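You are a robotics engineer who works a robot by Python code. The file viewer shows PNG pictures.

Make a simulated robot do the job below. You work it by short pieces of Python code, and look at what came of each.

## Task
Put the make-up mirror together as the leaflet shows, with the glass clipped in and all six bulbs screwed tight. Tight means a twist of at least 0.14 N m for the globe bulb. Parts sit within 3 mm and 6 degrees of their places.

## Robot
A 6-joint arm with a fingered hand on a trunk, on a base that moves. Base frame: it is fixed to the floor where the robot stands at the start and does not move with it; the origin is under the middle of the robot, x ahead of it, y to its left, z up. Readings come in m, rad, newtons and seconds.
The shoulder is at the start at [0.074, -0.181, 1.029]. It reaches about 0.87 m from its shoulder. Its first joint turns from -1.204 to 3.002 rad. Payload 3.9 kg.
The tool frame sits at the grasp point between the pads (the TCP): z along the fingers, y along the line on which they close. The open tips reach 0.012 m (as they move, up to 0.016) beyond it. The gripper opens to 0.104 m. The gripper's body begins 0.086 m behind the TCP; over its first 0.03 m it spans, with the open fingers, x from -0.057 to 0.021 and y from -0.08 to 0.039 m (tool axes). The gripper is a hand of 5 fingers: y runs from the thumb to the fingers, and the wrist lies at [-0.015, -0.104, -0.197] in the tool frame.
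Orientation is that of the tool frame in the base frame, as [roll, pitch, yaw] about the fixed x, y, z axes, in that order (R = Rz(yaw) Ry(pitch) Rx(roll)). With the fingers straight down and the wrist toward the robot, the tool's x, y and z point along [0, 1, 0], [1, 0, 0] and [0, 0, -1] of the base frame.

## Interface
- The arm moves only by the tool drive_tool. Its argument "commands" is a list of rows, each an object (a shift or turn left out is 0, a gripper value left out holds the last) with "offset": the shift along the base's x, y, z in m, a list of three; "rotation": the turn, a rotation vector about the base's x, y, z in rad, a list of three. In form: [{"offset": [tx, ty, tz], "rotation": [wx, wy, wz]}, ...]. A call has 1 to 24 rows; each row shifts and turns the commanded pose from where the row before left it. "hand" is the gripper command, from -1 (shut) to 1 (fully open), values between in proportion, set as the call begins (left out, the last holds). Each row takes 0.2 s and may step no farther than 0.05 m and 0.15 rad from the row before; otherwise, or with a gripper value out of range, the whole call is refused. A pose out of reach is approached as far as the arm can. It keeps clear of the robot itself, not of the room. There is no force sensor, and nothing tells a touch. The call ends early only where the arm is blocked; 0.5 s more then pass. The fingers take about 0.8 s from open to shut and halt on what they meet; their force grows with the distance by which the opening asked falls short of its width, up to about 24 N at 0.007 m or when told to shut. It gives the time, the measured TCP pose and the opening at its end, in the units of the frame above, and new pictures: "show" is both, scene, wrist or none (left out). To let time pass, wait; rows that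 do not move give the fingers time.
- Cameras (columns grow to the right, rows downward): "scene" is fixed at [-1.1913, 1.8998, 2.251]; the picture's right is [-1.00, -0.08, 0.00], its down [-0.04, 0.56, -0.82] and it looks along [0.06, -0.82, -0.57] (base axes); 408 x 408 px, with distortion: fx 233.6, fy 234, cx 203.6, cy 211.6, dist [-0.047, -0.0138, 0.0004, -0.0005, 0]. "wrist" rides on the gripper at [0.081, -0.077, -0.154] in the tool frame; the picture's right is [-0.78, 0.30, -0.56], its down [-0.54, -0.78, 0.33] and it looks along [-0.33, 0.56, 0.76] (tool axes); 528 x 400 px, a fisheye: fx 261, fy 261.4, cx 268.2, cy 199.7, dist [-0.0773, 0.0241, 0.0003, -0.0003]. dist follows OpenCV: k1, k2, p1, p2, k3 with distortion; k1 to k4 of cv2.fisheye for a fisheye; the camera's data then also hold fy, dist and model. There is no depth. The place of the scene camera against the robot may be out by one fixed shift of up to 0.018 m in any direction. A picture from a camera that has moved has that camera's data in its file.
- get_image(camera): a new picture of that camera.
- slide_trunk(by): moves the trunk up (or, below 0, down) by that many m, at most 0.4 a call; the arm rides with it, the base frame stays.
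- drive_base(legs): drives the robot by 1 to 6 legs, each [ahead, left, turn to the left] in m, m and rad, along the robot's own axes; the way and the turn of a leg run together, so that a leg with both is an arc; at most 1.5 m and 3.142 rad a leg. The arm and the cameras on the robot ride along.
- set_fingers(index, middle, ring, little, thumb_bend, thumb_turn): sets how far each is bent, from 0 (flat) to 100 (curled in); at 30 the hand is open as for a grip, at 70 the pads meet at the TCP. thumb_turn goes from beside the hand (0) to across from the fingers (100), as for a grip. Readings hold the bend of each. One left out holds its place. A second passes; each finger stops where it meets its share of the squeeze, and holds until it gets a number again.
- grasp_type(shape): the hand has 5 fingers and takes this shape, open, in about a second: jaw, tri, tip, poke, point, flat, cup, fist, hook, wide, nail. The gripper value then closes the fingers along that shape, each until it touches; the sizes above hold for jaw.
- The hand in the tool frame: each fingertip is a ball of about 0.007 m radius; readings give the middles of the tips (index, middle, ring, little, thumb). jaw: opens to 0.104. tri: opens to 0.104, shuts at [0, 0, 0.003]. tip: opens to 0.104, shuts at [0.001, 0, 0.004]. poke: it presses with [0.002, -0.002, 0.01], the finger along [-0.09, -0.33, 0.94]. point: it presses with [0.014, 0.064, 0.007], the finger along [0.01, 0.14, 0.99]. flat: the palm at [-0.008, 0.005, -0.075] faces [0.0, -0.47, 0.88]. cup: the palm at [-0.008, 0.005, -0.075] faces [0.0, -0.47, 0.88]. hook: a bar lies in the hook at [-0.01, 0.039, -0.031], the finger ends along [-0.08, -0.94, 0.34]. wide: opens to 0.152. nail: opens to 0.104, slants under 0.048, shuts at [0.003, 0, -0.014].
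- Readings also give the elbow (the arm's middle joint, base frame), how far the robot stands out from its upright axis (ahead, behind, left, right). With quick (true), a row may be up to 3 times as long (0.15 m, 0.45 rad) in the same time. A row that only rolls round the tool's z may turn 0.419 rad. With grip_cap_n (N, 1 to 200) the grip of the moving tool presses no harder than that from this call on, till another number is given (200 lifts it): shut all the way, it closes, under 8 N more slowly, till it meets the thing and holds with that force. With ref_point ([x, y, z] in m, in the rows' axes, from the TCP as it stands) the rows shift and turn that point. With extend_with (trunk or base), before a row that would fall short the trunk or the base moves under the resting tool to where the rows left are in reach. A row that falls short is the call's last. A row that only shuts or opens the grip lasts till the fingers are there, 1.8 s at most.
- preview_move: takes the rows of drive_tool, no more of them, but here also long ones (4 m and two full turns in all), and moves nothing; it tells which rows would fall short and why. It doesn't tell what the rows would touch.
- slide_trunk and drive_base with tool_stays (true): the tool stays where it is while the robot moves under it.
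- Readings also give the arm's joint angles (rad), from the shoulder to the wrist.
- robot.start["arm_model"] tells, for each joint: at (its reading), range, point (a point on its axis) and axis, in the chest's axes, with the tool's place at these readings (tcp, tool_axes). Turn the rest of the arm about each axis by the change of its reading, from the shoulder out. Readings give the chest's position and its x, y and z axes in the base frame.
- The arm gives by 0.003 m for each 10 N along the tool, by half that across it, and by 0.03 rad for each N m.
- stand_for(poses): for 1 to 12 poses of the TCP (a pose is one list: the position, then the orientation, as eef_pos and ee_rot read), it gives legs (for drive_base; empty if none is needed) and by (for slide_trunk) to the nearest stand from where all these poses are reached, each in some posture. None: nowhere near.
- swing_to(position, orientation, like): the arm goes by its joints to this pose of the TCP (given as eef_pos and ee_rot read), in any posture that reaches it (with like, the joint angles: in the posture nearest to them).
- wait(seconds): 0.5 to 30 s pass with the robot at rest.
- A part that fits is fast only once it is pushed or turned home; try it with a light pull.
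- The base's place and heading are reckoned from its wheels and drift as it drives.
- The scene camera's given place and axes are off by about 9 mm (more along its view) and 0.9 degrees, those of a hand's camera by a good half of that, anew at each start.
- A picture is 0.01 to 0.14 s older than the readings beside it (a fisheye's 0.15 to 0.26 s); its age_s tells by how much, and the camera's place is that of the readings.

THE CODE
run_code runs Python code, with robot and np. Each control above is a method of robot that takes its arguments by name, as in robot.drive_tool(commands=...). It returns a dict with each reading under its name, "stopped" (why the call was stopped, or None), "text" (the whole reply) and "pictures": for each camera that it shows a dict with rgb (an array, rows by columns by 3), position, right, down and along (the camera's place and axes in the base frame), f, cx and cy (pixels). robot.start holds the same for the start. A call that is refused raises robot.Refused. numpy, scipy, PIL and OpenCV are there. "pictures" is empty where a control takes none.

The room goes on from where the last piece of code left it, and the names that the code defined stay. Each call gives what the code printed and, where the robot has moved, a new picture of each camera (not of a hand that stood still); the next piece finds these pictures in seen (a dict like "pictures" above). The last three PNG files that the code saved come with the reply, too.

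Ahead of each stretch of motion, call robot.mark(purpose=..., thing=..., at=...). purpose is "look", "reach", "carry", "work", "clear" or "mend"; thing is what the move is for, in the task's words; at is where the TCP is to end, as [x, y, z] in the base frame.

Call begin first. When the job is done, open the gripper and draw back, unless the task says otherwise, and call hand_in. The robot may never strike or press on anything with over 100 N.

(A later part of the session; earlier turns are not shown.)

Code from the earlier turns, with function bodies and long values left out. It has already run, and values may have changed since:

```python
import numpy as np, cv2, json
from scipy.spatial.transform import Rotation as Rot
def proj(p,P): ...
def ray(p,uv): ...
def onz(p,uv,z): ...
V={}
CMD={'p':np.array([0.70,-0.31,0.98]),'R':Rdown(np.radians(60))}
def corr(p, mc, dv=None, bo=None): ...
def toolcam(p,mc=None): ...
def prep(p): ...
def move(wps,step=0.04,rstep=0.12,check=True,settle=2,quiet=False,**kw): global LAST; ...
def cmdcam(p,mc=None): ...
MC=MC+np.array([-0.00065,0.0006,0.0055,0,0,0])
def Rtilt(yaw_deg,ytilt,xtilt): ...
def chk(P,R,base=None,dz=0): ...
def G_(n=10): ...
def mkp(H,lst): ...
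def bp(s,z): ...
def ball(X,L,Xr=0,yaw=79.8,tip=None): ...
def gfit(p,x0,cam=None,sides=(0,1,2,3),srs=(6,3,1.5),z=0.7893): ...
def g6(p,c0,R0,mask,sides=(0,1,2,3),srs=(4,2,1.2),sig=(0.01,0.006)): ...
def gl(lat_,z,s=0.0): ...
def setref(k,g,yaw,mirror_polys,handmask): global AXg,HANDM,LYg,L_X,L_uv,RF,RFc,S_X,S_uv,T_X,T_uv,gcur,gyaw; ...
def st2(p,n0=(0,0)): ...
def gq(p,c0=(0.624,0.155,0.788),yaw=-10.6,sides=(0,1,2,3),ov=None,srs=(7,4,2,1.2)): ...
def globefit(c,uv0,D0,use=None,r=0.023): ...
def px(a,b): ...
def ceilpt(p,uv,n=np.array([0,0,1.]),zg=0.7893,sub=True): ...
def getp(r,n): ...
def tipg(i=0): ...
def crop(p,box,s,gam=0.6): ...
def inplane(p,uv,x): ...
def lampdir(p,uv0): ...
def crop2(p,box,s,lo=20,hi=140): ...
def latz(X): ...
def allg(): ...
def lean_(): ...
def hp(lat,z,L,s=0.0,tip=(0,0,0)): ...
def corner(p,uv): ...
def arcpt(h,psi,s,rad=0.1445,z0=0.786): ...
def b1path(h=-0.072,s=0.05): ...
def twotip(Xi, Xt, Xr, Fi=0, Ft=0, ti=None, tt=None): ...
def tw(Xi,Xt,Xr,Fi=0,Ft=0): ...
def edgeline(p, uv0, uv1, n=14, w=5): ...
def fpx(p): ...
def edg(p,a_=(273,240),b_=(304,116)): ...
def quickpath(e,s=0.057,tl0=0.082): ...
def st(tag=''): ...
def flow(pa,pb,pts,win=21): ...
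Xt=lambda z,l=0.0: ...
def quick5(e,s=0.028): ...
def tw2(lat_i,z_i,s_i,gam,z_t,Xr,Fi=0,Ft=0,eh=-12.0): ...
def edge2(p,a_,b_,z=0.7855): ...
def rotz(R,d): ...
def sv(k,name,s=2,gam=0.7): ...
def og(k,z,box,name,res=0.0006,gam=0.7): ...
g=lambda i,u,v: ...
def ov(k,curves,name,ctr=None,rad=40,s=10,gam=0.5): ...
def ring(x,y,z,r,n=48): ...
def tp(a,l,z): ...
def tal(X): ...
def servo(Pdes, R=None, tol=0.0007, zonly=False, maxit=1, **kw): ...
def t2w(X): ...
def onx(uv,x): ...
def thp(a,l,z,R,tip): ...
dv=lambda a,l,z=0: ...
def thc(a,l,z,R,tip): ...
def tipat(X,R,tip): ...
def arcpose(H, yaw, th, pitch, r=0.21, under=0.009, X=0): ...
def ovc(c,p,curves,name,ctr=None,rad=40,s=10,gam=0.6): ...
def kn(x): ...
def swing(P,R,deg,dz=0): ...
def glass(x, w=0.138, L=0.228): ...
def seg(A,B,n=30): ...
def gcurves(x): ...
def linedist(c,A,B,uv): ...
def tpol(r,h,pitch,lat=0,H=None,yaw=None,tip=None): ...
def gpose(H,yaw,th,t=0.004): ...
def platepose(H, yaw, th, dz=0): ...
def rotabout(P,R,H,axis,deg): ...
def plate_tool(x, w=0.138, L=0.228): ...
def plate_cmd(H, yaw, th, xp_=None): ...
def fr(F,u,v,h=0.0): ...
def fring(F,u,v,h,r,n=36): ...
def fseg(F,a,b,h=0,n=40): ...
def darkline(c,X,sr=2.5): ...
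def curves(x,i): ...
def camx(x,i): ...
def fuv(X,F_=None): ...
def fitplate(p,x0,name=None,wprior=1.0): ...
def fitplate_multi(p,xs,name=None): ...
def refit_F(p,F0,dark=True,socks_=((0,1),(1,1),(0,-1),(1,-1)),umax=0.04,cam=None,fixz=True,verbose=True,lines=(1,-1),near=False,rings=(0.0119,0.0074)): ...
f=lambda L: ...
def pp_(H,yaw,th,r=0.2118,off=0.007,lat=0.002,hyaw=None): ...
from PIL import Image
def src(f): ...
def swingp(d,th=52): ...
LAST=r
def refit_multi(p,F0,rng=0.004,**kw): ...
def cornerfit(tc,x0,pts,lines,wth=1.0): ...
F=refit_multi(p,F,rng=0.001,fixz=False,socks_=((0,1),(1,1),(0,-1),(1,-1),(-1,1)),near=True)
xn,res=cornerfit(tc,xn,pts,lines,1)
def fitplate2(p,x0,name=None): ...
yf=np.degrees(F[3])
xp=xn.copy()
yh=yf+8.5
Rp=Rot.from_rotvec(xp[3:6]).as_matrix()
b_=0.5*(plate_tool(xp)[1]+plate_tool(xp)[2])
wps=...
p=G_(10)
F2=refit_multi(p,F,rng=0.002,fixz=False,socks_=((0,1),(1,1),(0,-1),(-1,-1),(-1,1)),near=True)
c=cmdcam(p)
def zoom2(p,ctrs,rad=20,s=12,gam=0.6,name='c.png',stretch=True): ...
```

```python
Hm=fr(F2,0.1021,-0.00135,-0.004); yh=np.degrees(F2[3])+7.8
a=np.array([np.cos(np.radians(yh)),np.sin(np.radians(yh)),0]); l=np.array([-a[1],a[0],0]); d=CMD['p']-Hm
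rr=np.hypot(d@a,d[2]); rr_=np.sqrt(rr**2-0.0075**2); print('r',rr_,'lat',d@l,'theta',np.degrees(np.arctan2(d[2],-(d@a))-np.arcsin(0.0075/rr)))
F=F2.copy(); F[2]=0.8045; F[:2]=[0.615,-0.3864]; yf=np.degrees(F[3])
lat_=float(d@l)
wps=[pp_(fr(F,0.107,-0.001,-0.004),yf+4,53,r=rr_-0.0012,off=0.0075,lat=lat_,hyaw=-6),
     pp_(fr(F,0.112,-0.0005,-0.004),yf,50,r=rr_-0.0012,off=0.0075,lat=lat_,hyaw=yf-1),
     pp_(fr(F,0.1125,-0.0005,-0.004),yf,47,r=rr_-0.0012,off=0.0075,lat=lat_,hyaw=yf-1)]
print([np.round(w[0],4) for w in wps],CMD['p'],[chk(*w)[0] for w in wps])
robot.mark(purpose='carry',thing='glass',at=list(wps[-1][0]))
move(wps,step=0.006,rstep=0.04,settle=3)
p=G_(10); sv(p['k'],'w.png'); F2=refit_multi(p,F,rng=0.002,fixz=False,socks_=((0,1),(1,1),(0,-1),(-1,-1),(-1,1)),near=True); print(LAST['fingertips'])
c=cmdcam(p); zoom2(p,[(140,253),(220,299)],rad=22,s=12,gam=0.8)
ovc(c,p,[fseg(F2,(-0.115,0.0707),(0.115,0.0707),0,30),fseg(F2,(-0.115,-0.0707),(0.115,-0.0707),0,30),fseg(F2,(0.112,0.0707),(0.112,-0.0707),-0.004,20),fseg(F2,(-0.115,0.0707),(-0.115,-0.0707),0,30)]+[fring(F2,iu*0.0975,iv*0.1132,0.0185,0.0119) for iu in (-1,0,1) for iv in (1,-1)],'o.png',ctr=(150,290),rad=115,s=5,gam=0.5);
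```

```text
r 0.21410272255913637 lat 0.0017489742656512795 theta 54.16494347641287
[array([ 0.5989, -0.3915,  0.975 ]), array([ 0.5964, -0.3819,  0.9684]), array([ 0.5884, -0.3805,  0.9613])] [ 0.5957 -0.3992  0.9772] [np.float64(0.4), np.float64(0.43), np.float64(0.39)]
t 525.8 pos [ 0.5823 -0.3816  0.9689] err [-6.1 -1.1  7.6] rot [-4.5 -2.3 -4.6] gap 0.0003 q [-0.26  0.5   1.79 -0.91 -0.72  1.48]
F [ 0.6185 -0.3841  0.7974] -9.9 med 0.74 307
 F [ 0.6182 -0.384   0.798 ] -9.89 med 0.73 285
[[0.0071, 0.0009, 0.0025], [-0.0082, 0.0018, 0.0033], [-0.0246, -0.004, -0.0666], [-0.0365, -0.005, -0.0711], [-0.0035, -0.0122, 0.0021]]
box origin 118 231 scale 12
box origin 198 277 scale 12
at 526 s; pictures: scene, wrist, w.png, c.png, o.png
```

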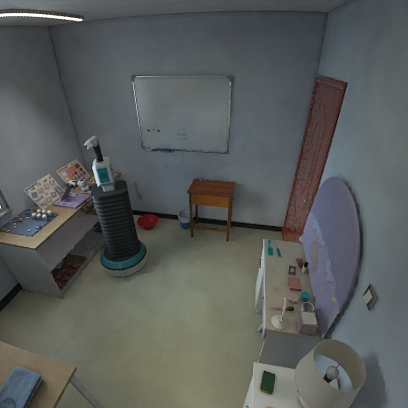

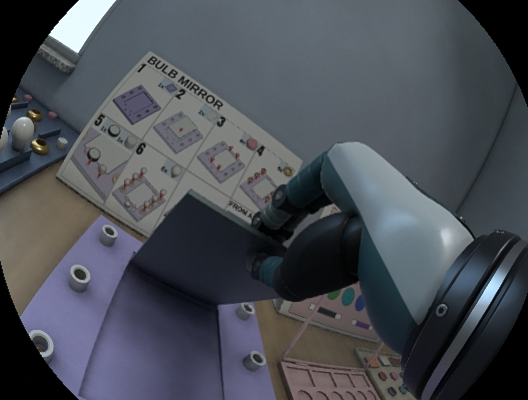

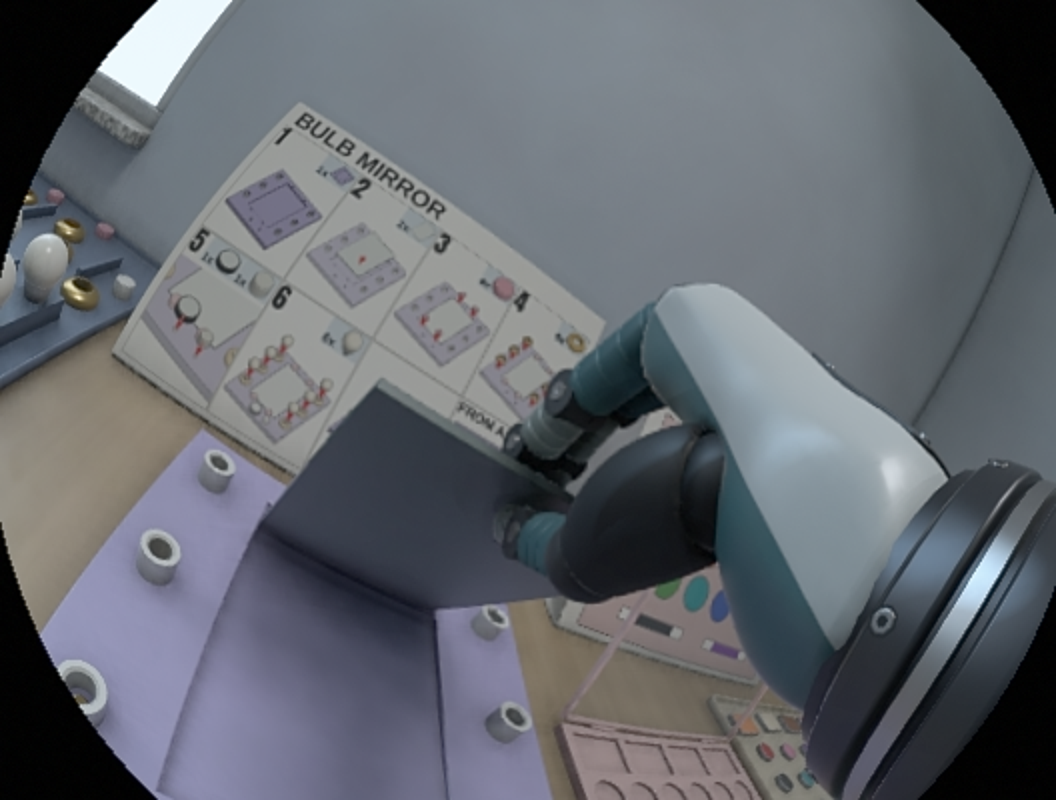

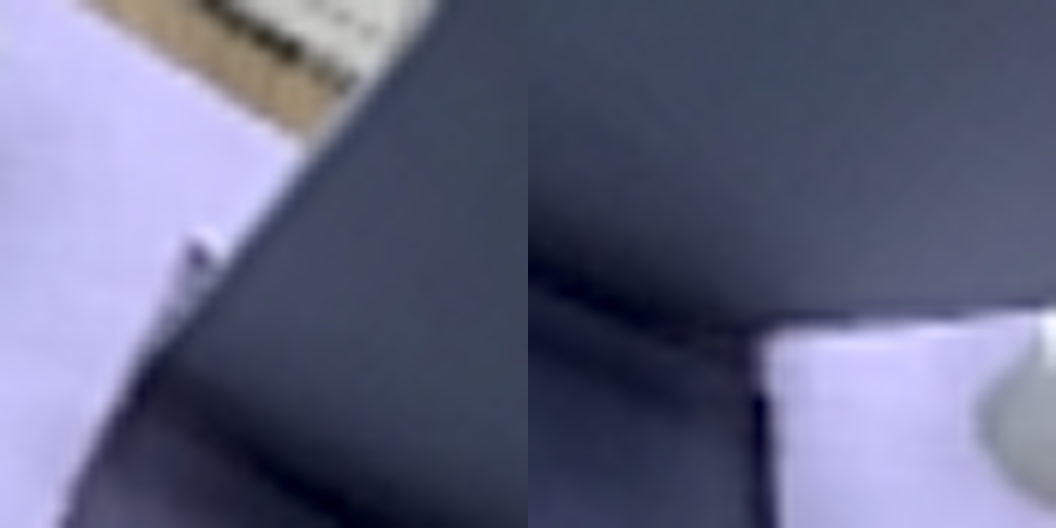

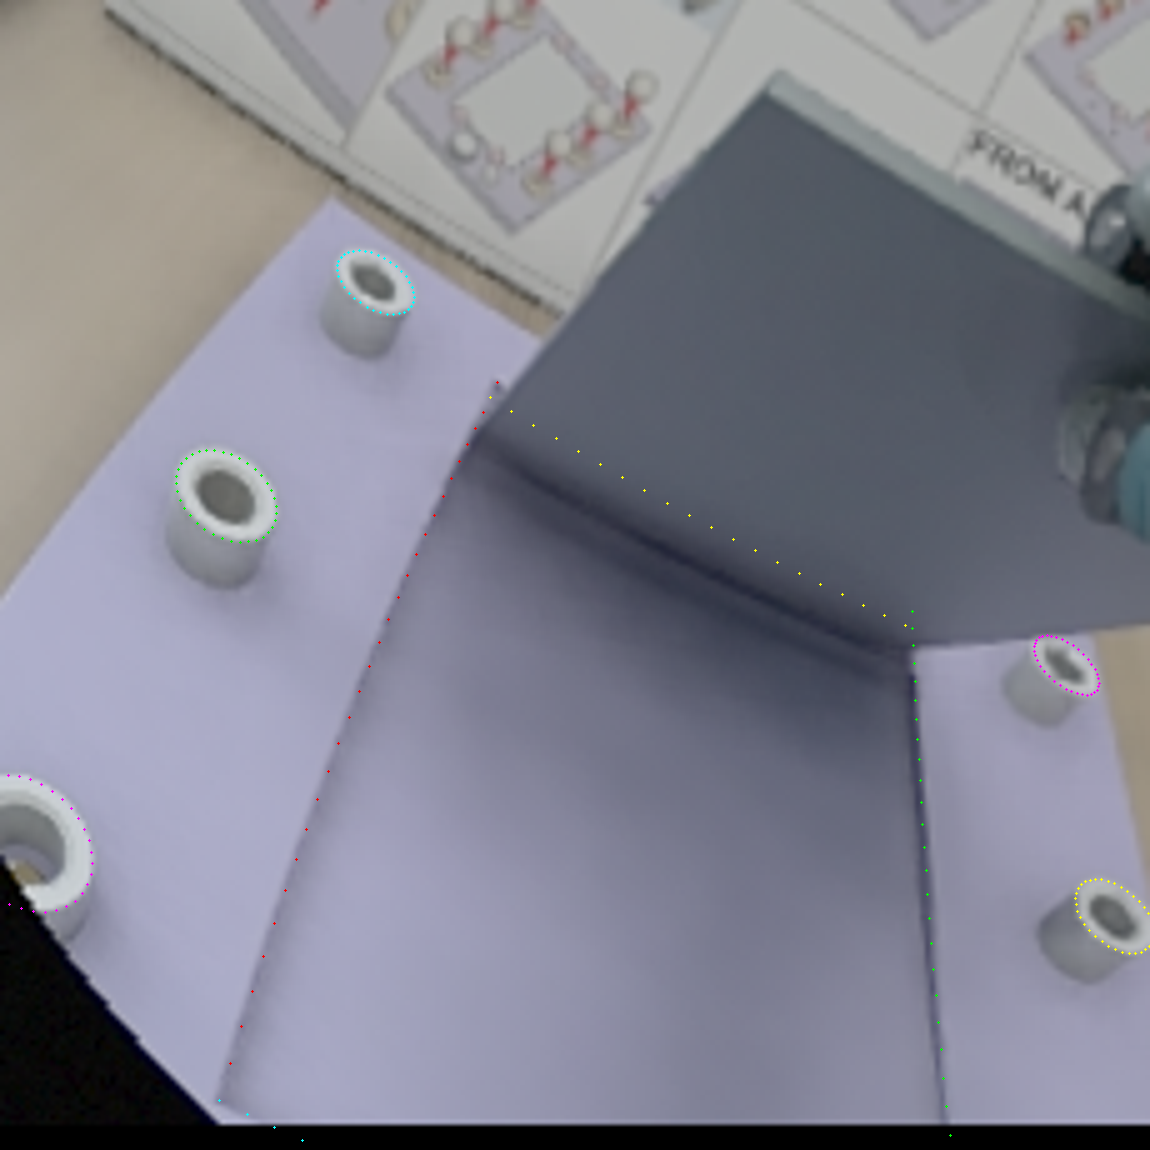

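```python
for h in (0,-0.004):
    X=onz(c,[[131.2,260.7],[216.5,304.8]],F2[2]+h); print(fuv(X,F2),np.linalg.norm(X[0]-X[1]))
print(fuv(c['position'],F2),fuv(CMD['p'],F2))
zoom2(p,[(190,195),(255,300)],rad=25,s=10,gam=0.8)
```

```text
[[ 92.   68.4   0. ]
 [ 95.6 -69.4   0. ]] 0.137771774797498
[[ 97.   68.3  -4. ]
 [100.7 -71.9  -4. ]] 0.1402438549784625
[-186.5   73.8  222.9] [-30.3  -1.6 163.9]
box origin 165 170 scale 10
box origin 230 275 scale 10
at 526 s; pictures: c.png
```

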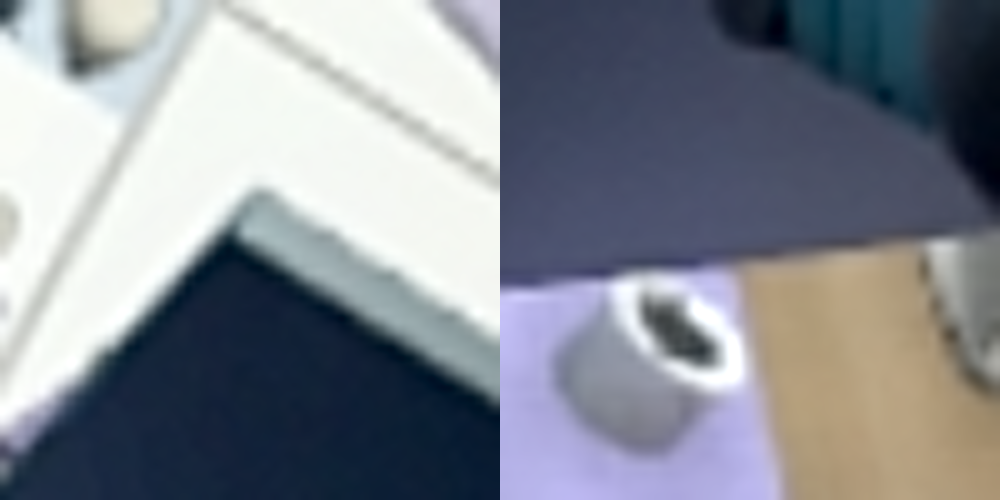

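```python
def ppx(u,th,r=0.2105,pitch=None,v=-0.0005,lat=0.0,off=0.0075):
    P,R=pp_(fr(F,u,v,-0.004),yf,th,r=r,off=off,lat=lat,hyaw=yf-1)
    if pitch is not None: R=Rtilt(yf-1,np.sin(np.radians(pitch)),0)
    return P,R
for th,pt in ((47,43),(42,48),(38,52),(35,52),(35,55),(30,55),(30,60)):
    print(th,pt,[chk(*ppx(u,th,pitch=pt)) for u in (0.098,0.113)])
```

```text
47 43 [(np.float64(0.4), array([-0.29,  0.5 ,  0.  ,  1.78, -0.95, -0.7 ,  1.54])), (np.float64(0.39), array([-0.25,  0.51,  0.  ,  1.74, -0.93, -0.69,  1.53]))]
42 48 [(np.float64(0.38), array([-0.34,  0.49,  0.  ,  1.71, -1.23, -0.68,  1.81])), (np.float64(0.36), array([-0.3 ,  0.5 ,  0.  ,  1.67, -1.22, -0.66,  1.81]))]
38 52 [(np.float64(0.39), array([-0.36,  0.47,  0.  ,  1.65, -1.45, -0.69,  2.02])), (np.float64(0.37), array([-0.32,  0.48,  0.  ,  1.61, -1.44, -0.67,  2.02]))]
35 52 [(np.float64(0.39), array([-0.37,  0.46,  0.  ,  1.64, -1.49, -0.69,  2.05])), (np.float64(0.38), array([-0.33,  0.47,  0.  ,  1.6 , -1.48, -0.68,  2.06]))]
35 55 [(np.float64(0.42), array([-0.36,  0.46,  0.  ,  1.6 , -1.6 , -0.72,  2.16])), (np.float64(0.4), array([-0.33,  0.47,  0.  ,  1.56, -1.59, -0.7 ,  2.16]))]
30 55 [(np.float64(0.4), array([-0.38,  0.44,  0.  ,  1.57, -1.67, -0.73,  2.22])), (np.float64(0.41), array([-0.34,  0.45,  0.  ,  1.53, -1.66, -0.71,  2.22]))]
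30 60 [(np.float64(0.4), array([-0.36,  0.43,  0.  ,  1.5 , -1.82, -0.79,  2.36])), (np.float64(0.42), array([-0.32,  0.45,  0.  ,  1.47, -1.82, -0.77,  2.37]))]
at 526 s; pictures: none, as the robot has not moved
```

```python
wps=[ppx(0.098,47,r=0.211,lat=-0.001),ppx(0.098,41,r=0.211,lat=-0.001),ppx(0.099,35,r=0.211,pitch=54,lat=-0.001),ppx(0.113,34,r=0.211,pitch=54,lat=-0.001)+(0.005,)]
robot.mark(purpose='carry',thing='glass',at=list(wps[-1][0]))
move(wps,step=0.012,rstep=0.06,settle=3)
p=G_(10); sv(p['k'],'w.png'); F2=refit_multi(p,F,rng=0.003,fixz=False,socks_=((0,1),(1,1),(0,-1),(-1,-1)),near=False); print(LAST['fingertips'])
c=cmdcam(p); zoom2(p,[(135,260),(217,303)],rad=22,s=12,gam=0.8)
ovc(c,p,[fseg(F2,(-0.115,0.0707),(0.115,0.0707),0,30),fseg(F2,(-0.115,-0.0707),(0.115,-0.0707),0,30),fseg(F2,(0.112,0.0707),(0.112,-0.0707),-0.004,20),fseg(F2,(-0.115,0.0707),(-0.115,-0.0707),0,30)]+[fring(F2,iu*0.0975,iv*0.1132,0.0185,0.0119) for iu in (-1,0,1) for iv in (1,-1)],'o.png',ctr=(150,290),rad=115,s=5,gam=0.5);
print(fuv(CMD['p'],F2))
```

```text
t 528.3 pos [ 0.5561 -0.3797  0.926 ] err [-1.8 -1.8  1.3] rot [-3.9 -4.5  0.4] gap 0.0004 q [-0.34  0.47  1.59 -1.56 -0.7   2.12]
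F [ 0.6137 -0.3855  0.8027] -10.1 med 0.9 305
 F [ 0.6137 -0.3855  0.8027] -10.11 med 0.92 303
[[0.0076, 0.0007, 0.0026], [-0.0103, 0.0016, 0.0032], [-0.0246, -0.004, -0.0666], [-0.0365, -0.005, -0.0711], [-0.0013, -0.014, 0.0035]]
box origin 113 238 scale 12
box origin 195 281 scale 12
[-56.3  -2.3 122. ]
at 528 s; pictures: scene, wrist, w.png, c.png, o.png
```

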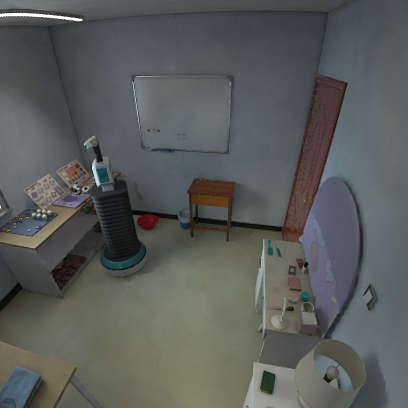

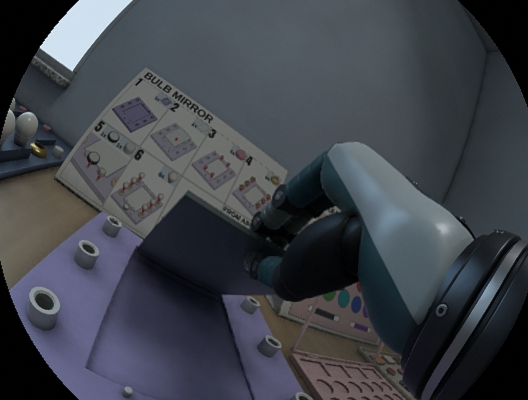

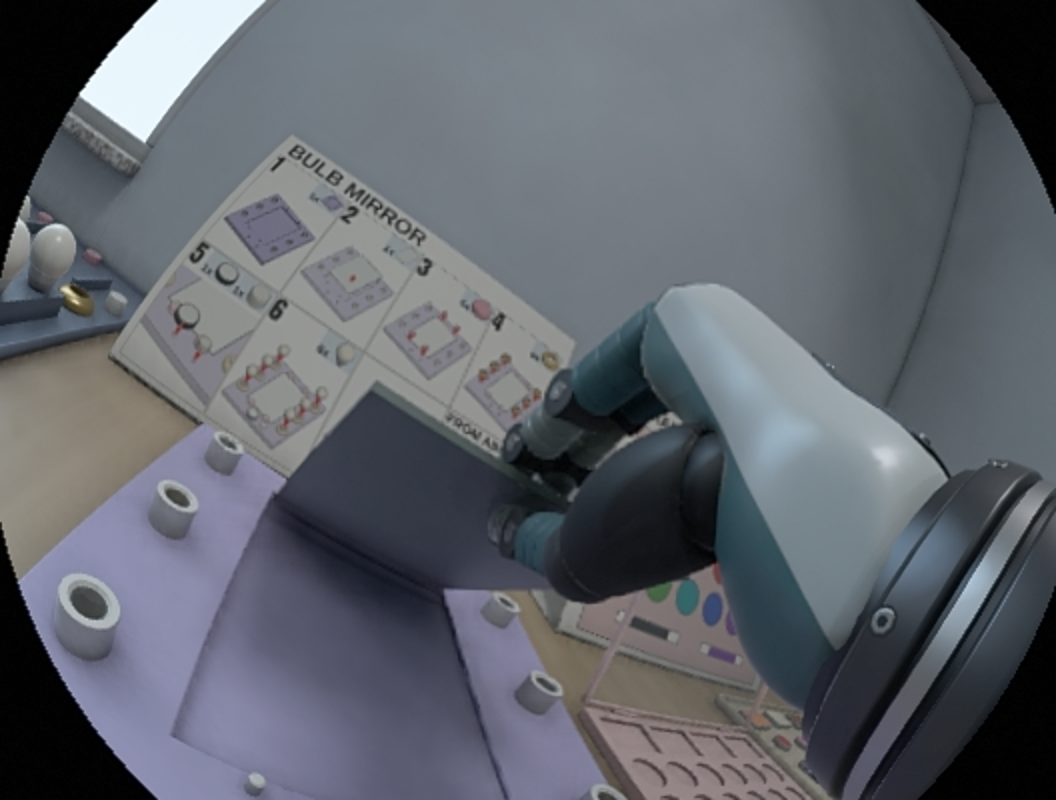

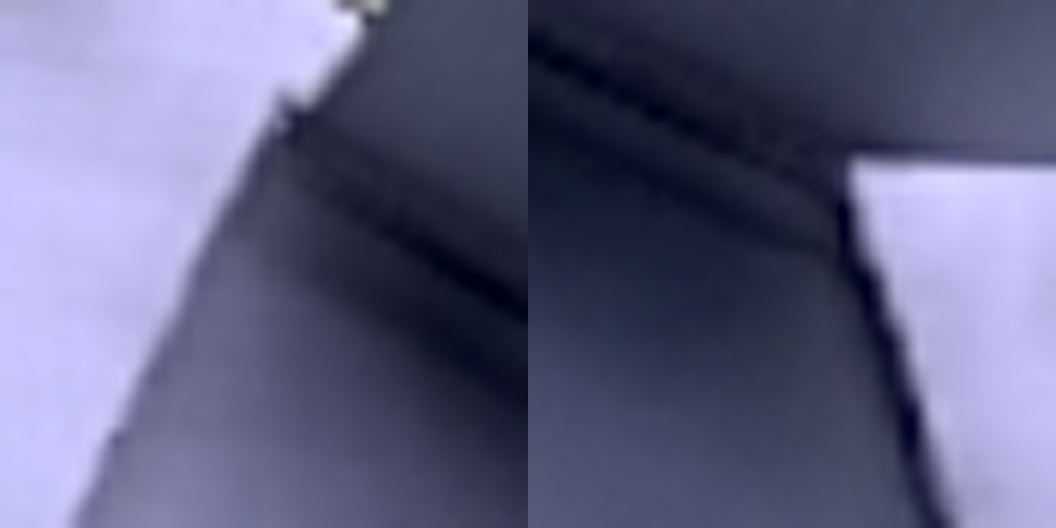

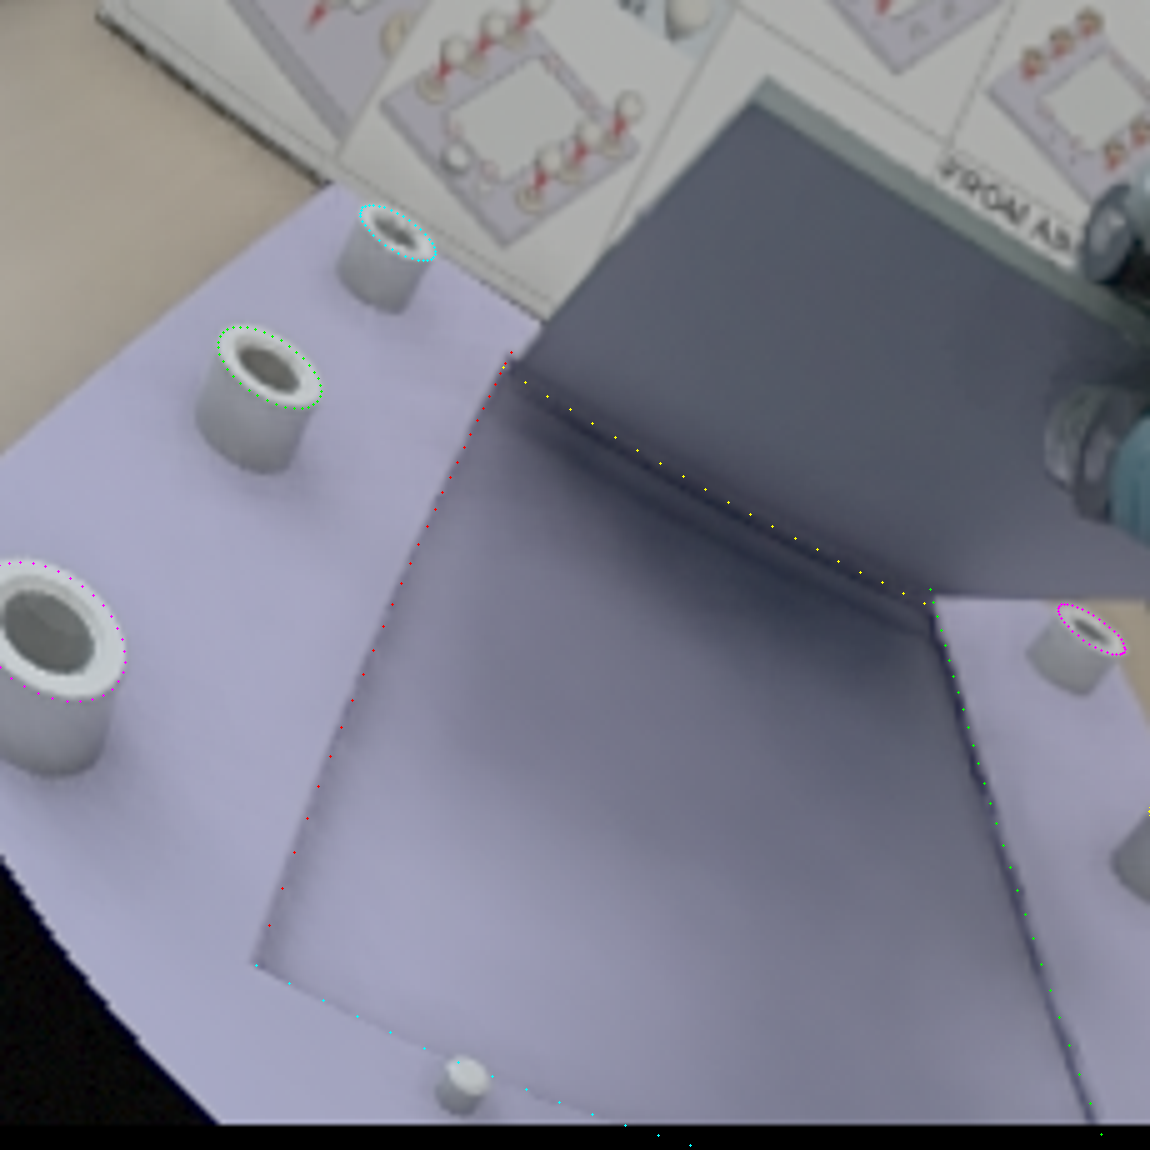

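```python
zoom2(p,[(188,195),(255,295)],rad=25,s=10,gam=0.8)
for h in (0,-0.004):
    X=onz(c,[[136.5,249.0],[220.8,295.2]],F2[2]+h); print(fuv(X,F2),np.linalg.norm(X[0]-X[1]))
print(fuv(c['position'],F2))
```

```text
box origin 163 170 scale 10
box origin 230 270 scale 10
[[103.2  68.5   0. ]
 [105.7 -69.7   0. ]] 0.13820385812145403
[[111.8  68.4  -4. ]
 [114.4 -73.5  -4. ]] 0.14189293254354934
[-221.2   72.7  149.9]
at 528 s; pictures: c.png
```

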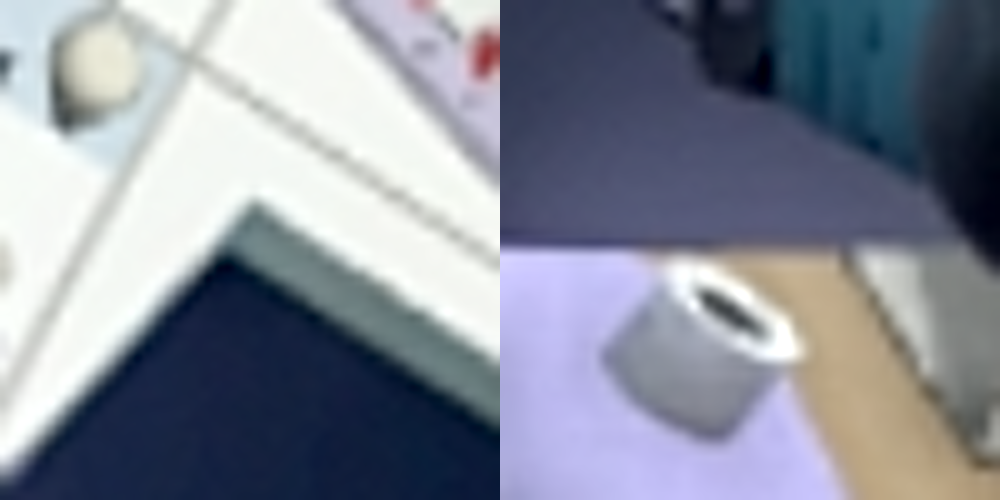

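```python
def TLpos(c,uv,BL,L=0.228):
    o=c['position']; d=ray(c,uv)[0]; b=(o-BL)@d; t=-b-np.sqrt(b*b-((o-BL)@(o-BL)-L*L)); return o+t*d
BL=fr(F2,0.1125,0.0684,-0.004)
for L in (0.226,0.228,0.230): print(L,fuv(TLpos(c,(184.9,194.0),BL,L),F2))
print(fuv(CMD['p']+CMD['R']@np.array(LAST['fingertips'][4]),F2))
```

```text
0.226 [-71.6  62.2 126.9]
0.228 [-73.8  62.4 127.3]
0.23 [-76.   62.5 127.6]
[-61.7  -3.5 108.6]
at 528 s; pictures: none, as the robot has not moved
```

```python
wps=[ppx(0.1140,32,r=0.211,pitch=54,lat=0.004),ppx(0.1140,28,r=0.211,pitch=54,lat=0.0055)]
robot.mark(purpose='carry',thing='glass',at=list(wps[-1][0]))
move(wps,step=0.006,rstep=0.06,settle=3)
p=G_(10); sv(p['k'],'w.png'); F2=refit_multi(p,F,rng=0.003,fixz=False,socks_=((0,1),(1,1),(0,-1),(-1,-1),(-1,1)),near=True); print(LAST['fingertips'])
c=cmdcam(p); zoom2(p,[(140,240),(188,195)],rad=25,s=10,gam=0.8)
ovc(c,p,[fseg(F2,(-0.115,0.0707),(0.115,0.0707),0,30),fseg(F2,(-0.115,-0.0707),(0.115,-0.0707),0,30),fseg(F2,(0.112,0.0707),(0.112,-0.0707),-0.004,20),fseg(F2,(-0.115,0.0707),(-0.115,-0.0707),0,30)]+[fring(F2,iu*0.0975,iv*0.1132,0.0185,0.0119) for iu in (-1,0,1) for iv in (1,-1)],'o.png',ctr=(150,280),rad=120,s=5,gam=0.5);
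print(fuv(CMD['p'],F2),fuv(c['position'],F2))
```

```text
t 530.7 pos [ 0.5471 -0.3691  0.9068] err [-1.   0.5  0.6] rot [-4.9 -4.3  0.4] gap 0.0 q [-0.34  0.42  1.54 -1.66 -0.7   2.18]
F [ 0.6141 -0.385   0.8033] -10.13 med 0.97 419
 F [ 0.6141 -0.385   0.8033] -10.13 med 0.99 422
[[0.0076, 0.0007, 0.0026], [-0.01, 0.0011, 0.0027], [-0.0246, -0.004, -0.0666], [-0.0365, -0.005, -0.0711], [-0.0002, -0.0133, 0.0031]]
box origin 115 215 scale 10
box origin 163 170 scale 10
[-67.7   3.5 102.9] [-232.6   78.4  130.7]
at 531 s; pictures: scene, wrist, w.png, c.png, o.png
```

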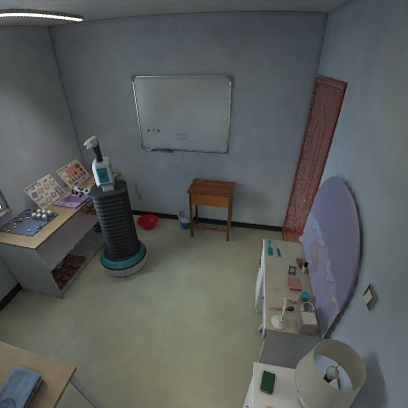

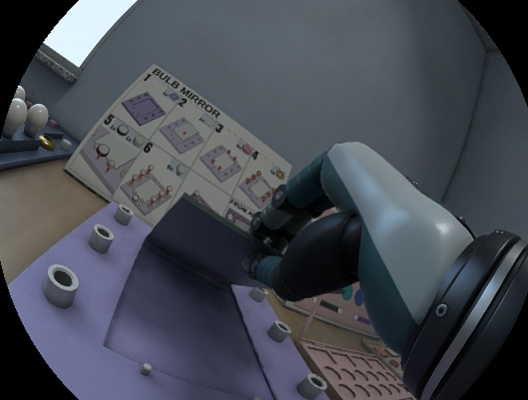

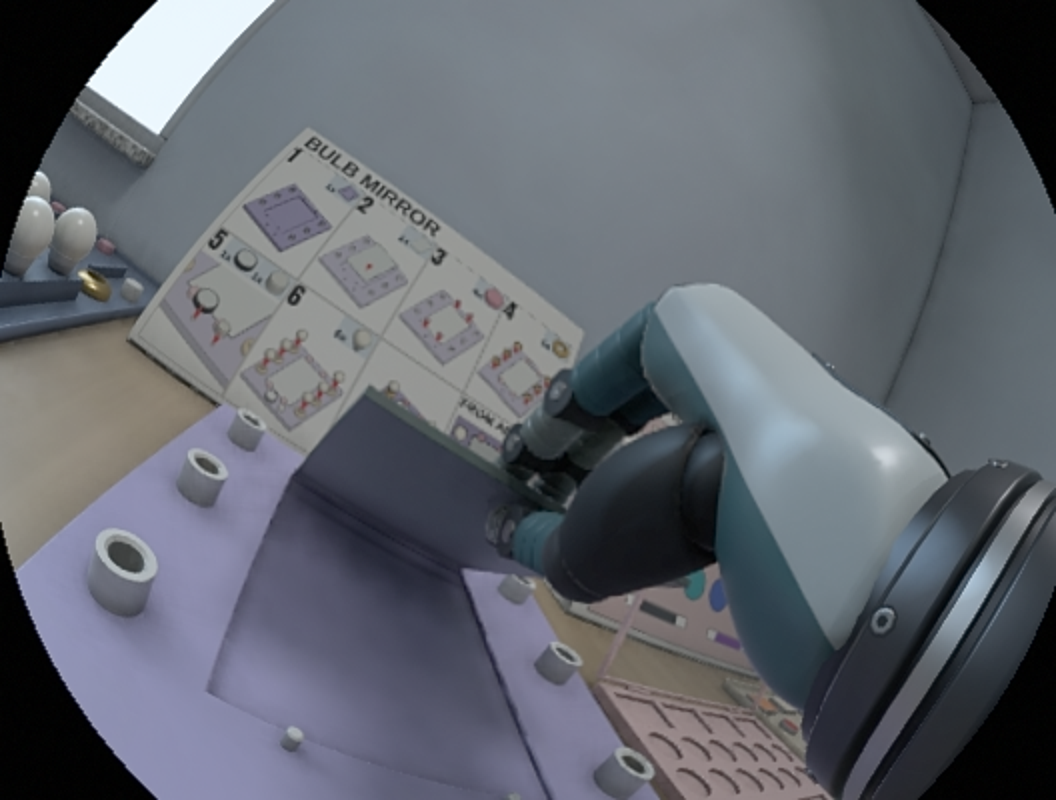

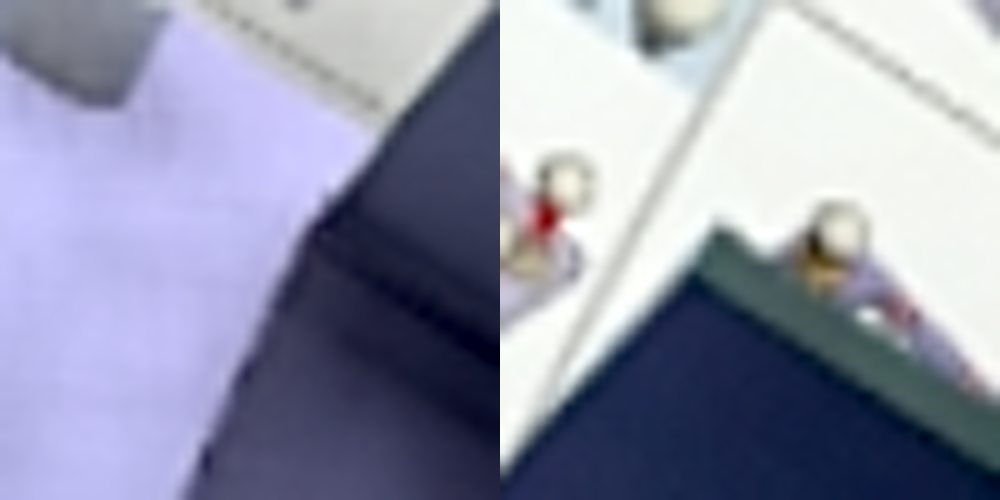

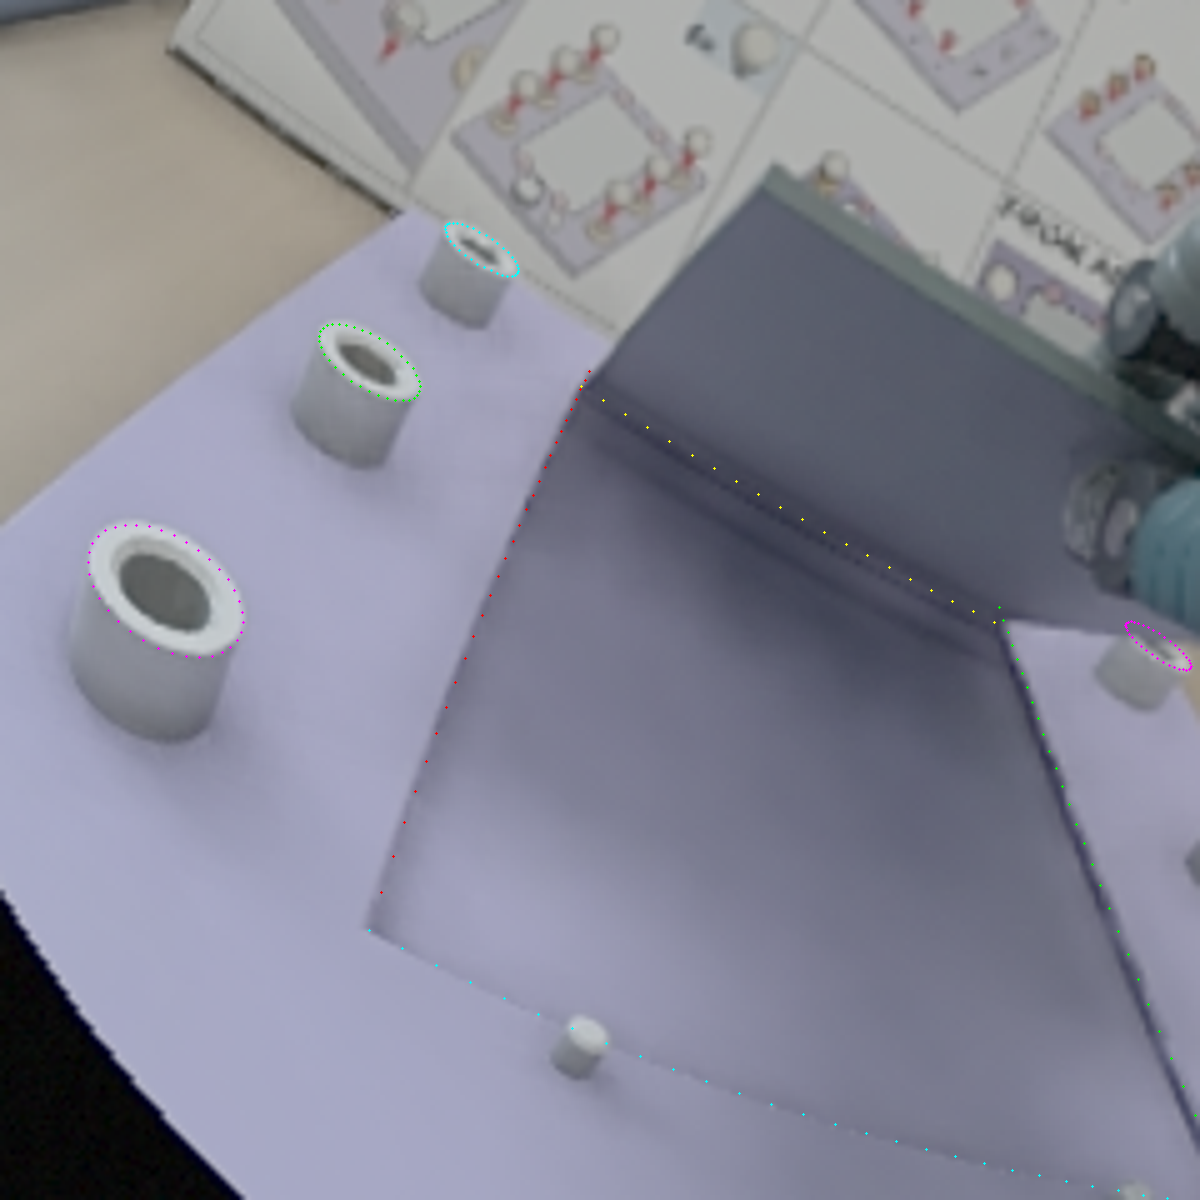

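```python
print(fuv(onz(c,[[146.0,237.3]],F2[2]-0.004),F2))
BL=fr(F2,0.113,0.0690,-0.004)
for L in (0.228,): print(L,fuv(TLpos(c,(181.6,196.4),BL,L),F2))
print(fuv(CMD['p']+CMD['R']@np.array(LAST['fingertips'][4]),F2))
# near pin
print(fuv(onz(c,[[30+577/5-0.5,160+1060/5-0.5]],F2[2]),F2))
for h in (0.004,0.005,0.006,0.007): print(h,fuv(onz(c,[[30+587/5-0.5,160+1033/5-0.5]],F2[2]+h),F2))
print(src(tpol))
```

```text
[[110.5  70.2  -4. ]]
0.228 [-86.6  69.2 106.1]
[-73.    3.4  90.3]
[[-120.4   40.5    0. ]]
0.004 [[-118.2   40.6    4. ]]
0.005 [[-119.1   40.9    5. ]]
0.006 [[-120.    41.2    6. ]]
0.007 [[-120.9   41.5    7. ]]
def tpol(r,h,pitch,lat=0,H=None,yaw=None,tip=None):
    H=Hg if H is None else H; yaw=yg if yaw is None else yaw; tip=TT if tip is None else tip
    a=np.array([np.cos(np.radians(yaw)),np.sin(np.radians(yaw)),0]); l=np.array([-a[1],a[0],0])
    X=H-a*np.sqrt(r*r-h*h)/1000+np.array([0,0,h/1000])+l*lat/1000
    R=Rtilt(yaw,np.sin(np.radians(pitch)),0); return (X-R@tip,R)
at 531 s; pictures: none, as the robot has not moved
```

```python
tc=toolcam(p)
def onplane_x(c,uv,x):
    r=ray(c,uv); t=(x-c['position'][0])/r[:,0]; return c['position']+r*t[:,None]
crop(p,(230,180,400,320),6,0.45).save('c.png')
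print(proj(tc,np.array(LAST['fingertips'])[[0,1,4]]))
for x in (0,-0.005,0.005):
    print(x); print(np.round(onplane_x(tc,[(254,263),(268,270),(295,272),(330,245)],x)*1000,1))
# shaft height from earlier pictures
for k in sorted(V)[-30:]:
    cc=corr(V[k],MC); uv=proj(cc,fr(F,-0.16,0,0))[0]; print(k,np.round(uv),np.round(np.linalg.norm(cc['position']-fr(F,-0.16,0,0)),2),end=' | ')
```

```text
[[250.3633 240.9405]
 [269.9363 252.128 ]
 [252.4712 263.5438]]
0
[[  0.  -13.4   0.7]
 [  0.  -21.8 -20.9]
 [  0.  -27.  -48.5]
 [  0.  -16.3 -70.2]]
-0.005
[[ -5.   -9.1  11.1]
 [ -5.  -18.1 -12. ]
 [ -5.  -23.7 -41.4]
 [ -5.  -12.2 -64.7]]
0.005
[[  5.  -17.6  -9.7]
 [  5.  -25.4 -29.9]
 [  5.  -30.3 -55.5]
 [  5.  -20.3 -75.8]]
224 [454. 398.] 0.63 | 225 [445. 398.] 0.63 | 226 [455. 361.] 0.69 | 227 [456. 356.] 0.69 | 228 [457. 356.] 0.69 | 229 [466. 367.] 0.72 | 230 [469. 362.] 0.68 | 231 [474. 367.] 0.67 | 232 [454. 418.] 0.69 | 233 [454. 417.] 0.69 | 234 [368. 443.] 0.78 | 235 [309. 455.] 0.77 | 236 [130. 384.] 0.49 | 237 [130. 384.] 0.49 | 238 [129. 419.] 0.43 | 239 [122. 431.] 0.4 | 240 [119. 443.] 0.41 | 241 [113. 441.] 0.41 | 242 [117. 440.] 0.42 | 243 [130. 441.] 0.41 | 244 [121. 434.] 0.39 | 245 [124. 436.] 0.39 | 246 [100. 440.] 0.4 | 247 [100. 440.] 0.4 | 248 [ 98. 439.] 0.4 | 249 [102. 432.] 0.35 | 250 [111. 445.] 0.26 | 251 [158. 468.] 0.24 | 252 [187. 455.] 0.18 | 253 [211. 436.] 0.17 |
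at 531 s; pictures: c.png
```

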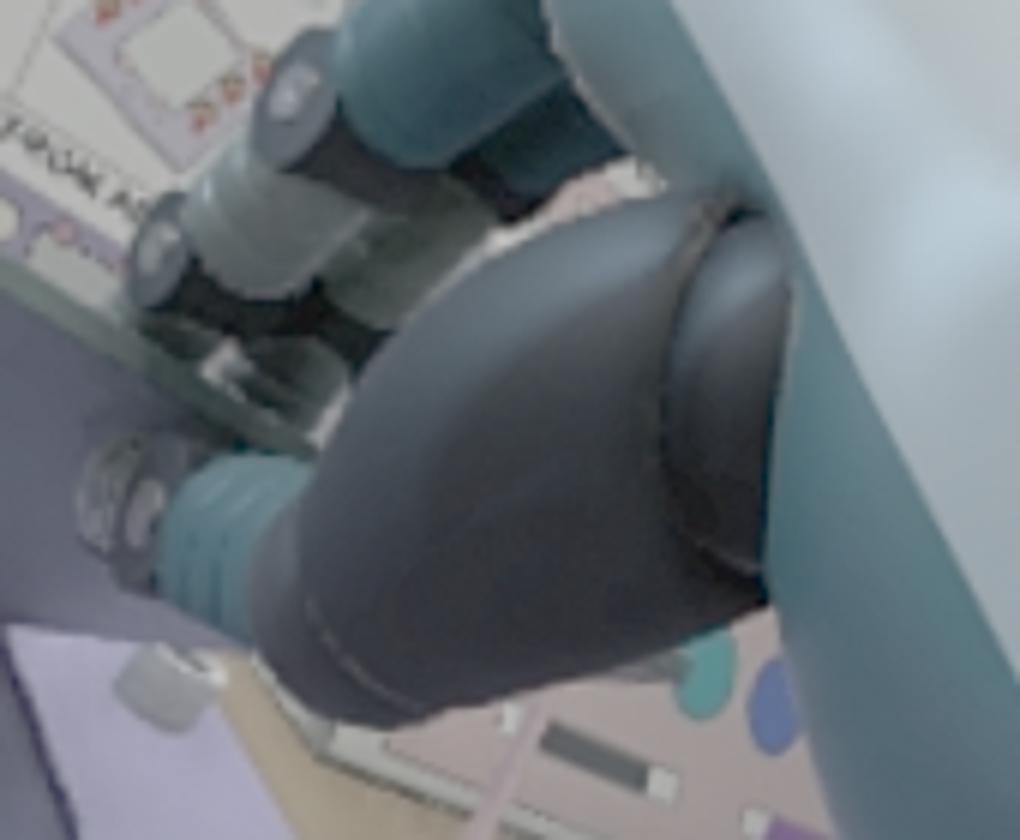

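```python
Ha=fr(F2,0.113,0,-0.004); Fk=F2.copy()
tp_=lambda r,h,pt,lat=3.4: tpol(r,h,pt,lat,H=Ha,yaw=np.degrees(Fk[3]))
wps=[tp_(208.5,84,53),tp_(209,60,48),tp_(210,38,43),tp_(211,21,40)]
print([chk(*w)[0] for w in wps],[np.round(w[0],4) for w in wps],CMD['p'])
robot.mark(purpose='carry',thing='glass',at=list(wps[-1][0]))
move(wps,step=0.008,rstep=0.05,settle=3,hand=-0.58)
p=G_(10); sv(p['k'],'w.png',gam=0.6); print(LAST['fingertips'],fuv(CMD['p']+CMD['R']@np.array(LAST['fingertips'][4]),Fk))
```

```text
[np.float64(0.38), np.float64(0.33), np.float64(0.29), np.float64(0.26)] [array([ 0.5468, -0.3691,  0.8999]), array([ 0.5389, -0.3677,  0.8751]), array([ 0.534 , -0.3668,  0.8521]), array([ 0.5314, -0.3663,  0.8345])] [ 0.5481 -0.3696  0.9062]
t 533.9 pos [ 0.5307 -0.3667  0.8338] err [-0.7 -0.4 -0.7] rot [-2.9  1.1  0. ] gap 0.0258 q [-0.33  0.36  1.48 -1.46 -0.56  2.01]
[[0.0091, 0.0178, 0.0042], [-0.0089, 0.0177, 0.0043], [-0.025, -0.007, -0.0554], [-0.0359, -0.009, -0.0624], [-0.0001, -0.0223, 0.0026]] [-100.1    3.7   14.9]
at 534 s; pictures: scene, wrist, w.png
```

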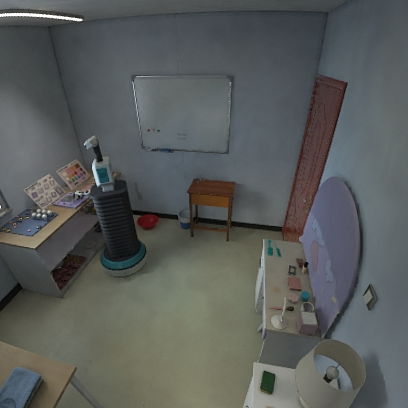

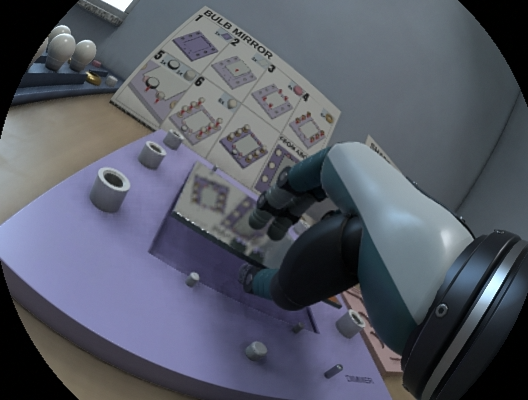

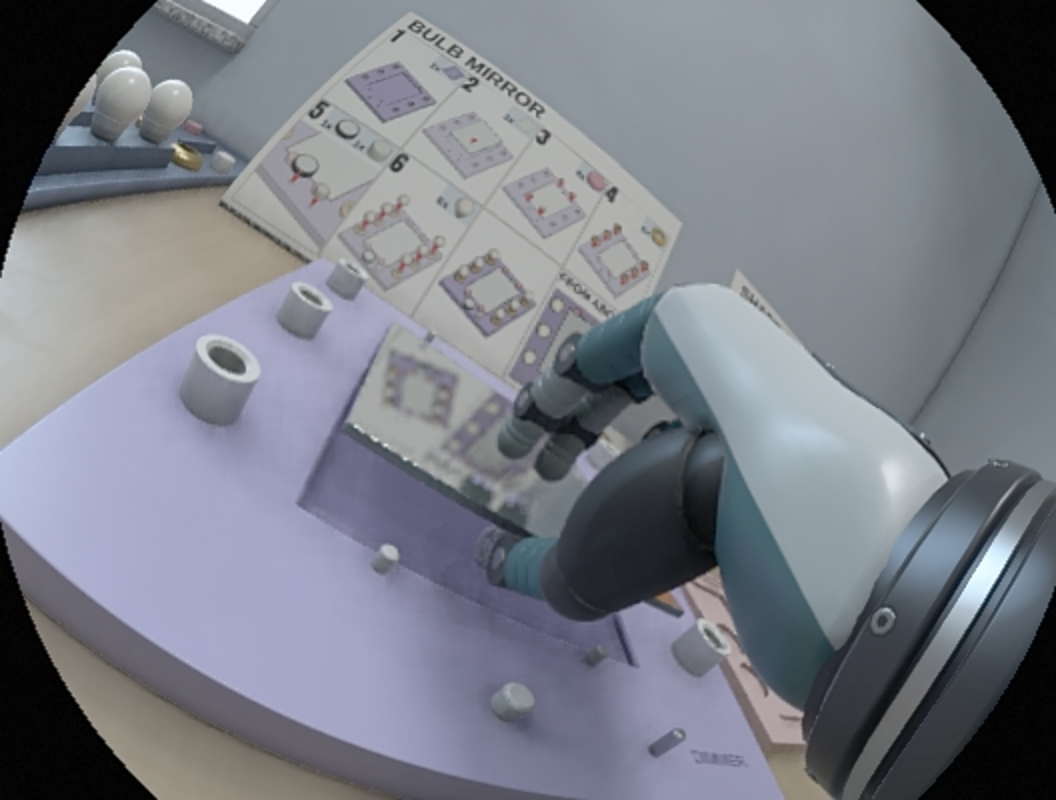

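```python
pG=p
F3=refit_multi(p,Fk,rng=0.003,fixz=False,socks_=((0,1),(1,1),(-1,-1),(-1,1)),near=True,lines=(1,),umax=-0.05)
c=cmdcam(p); zoom2(p,[(170,220),(200,168)],rad=25,s=10,gam=0.8)
ovc(c,p,[fseg(F3,(-0.115,0.0707),(0.115,0.0707),0,30),fseg(F3,(-0.115,-0.0707),(0.115,-0.0707),0,30),fseg(F3,(0.115,0.0707),(0.115,-0.0707),0,20),fseg(F3,(-0.115,0.0707),(-0.115,-0.0707),0,30)]+[fring(F3,iu*0.0975,iv*0.1132,0.0185,0.0119) for iu in (-1,0,1) for iv in (1,-1)],'o.png',ctr=(230,250),rad=150,s=4,gam=0.5);
print(fuv(c['position'],F3),fuv(CMD['p']+CMD['R']@np.array(LAST['fingertips'][4]),F3))
```

```text
F [ 0.6134 -0.3868  0.8053] -10.07 med 1.08 289
 F [ 0.6177 -0.3874  0.8039] -9.83 med 1.11 294
box origin 145 195 scale 10
box origin 175 143 scale 10
[-238.6   78.5   96.4] [-99.8   5.7  12.9]
at 534 s; pictures: c.png, o.png
```

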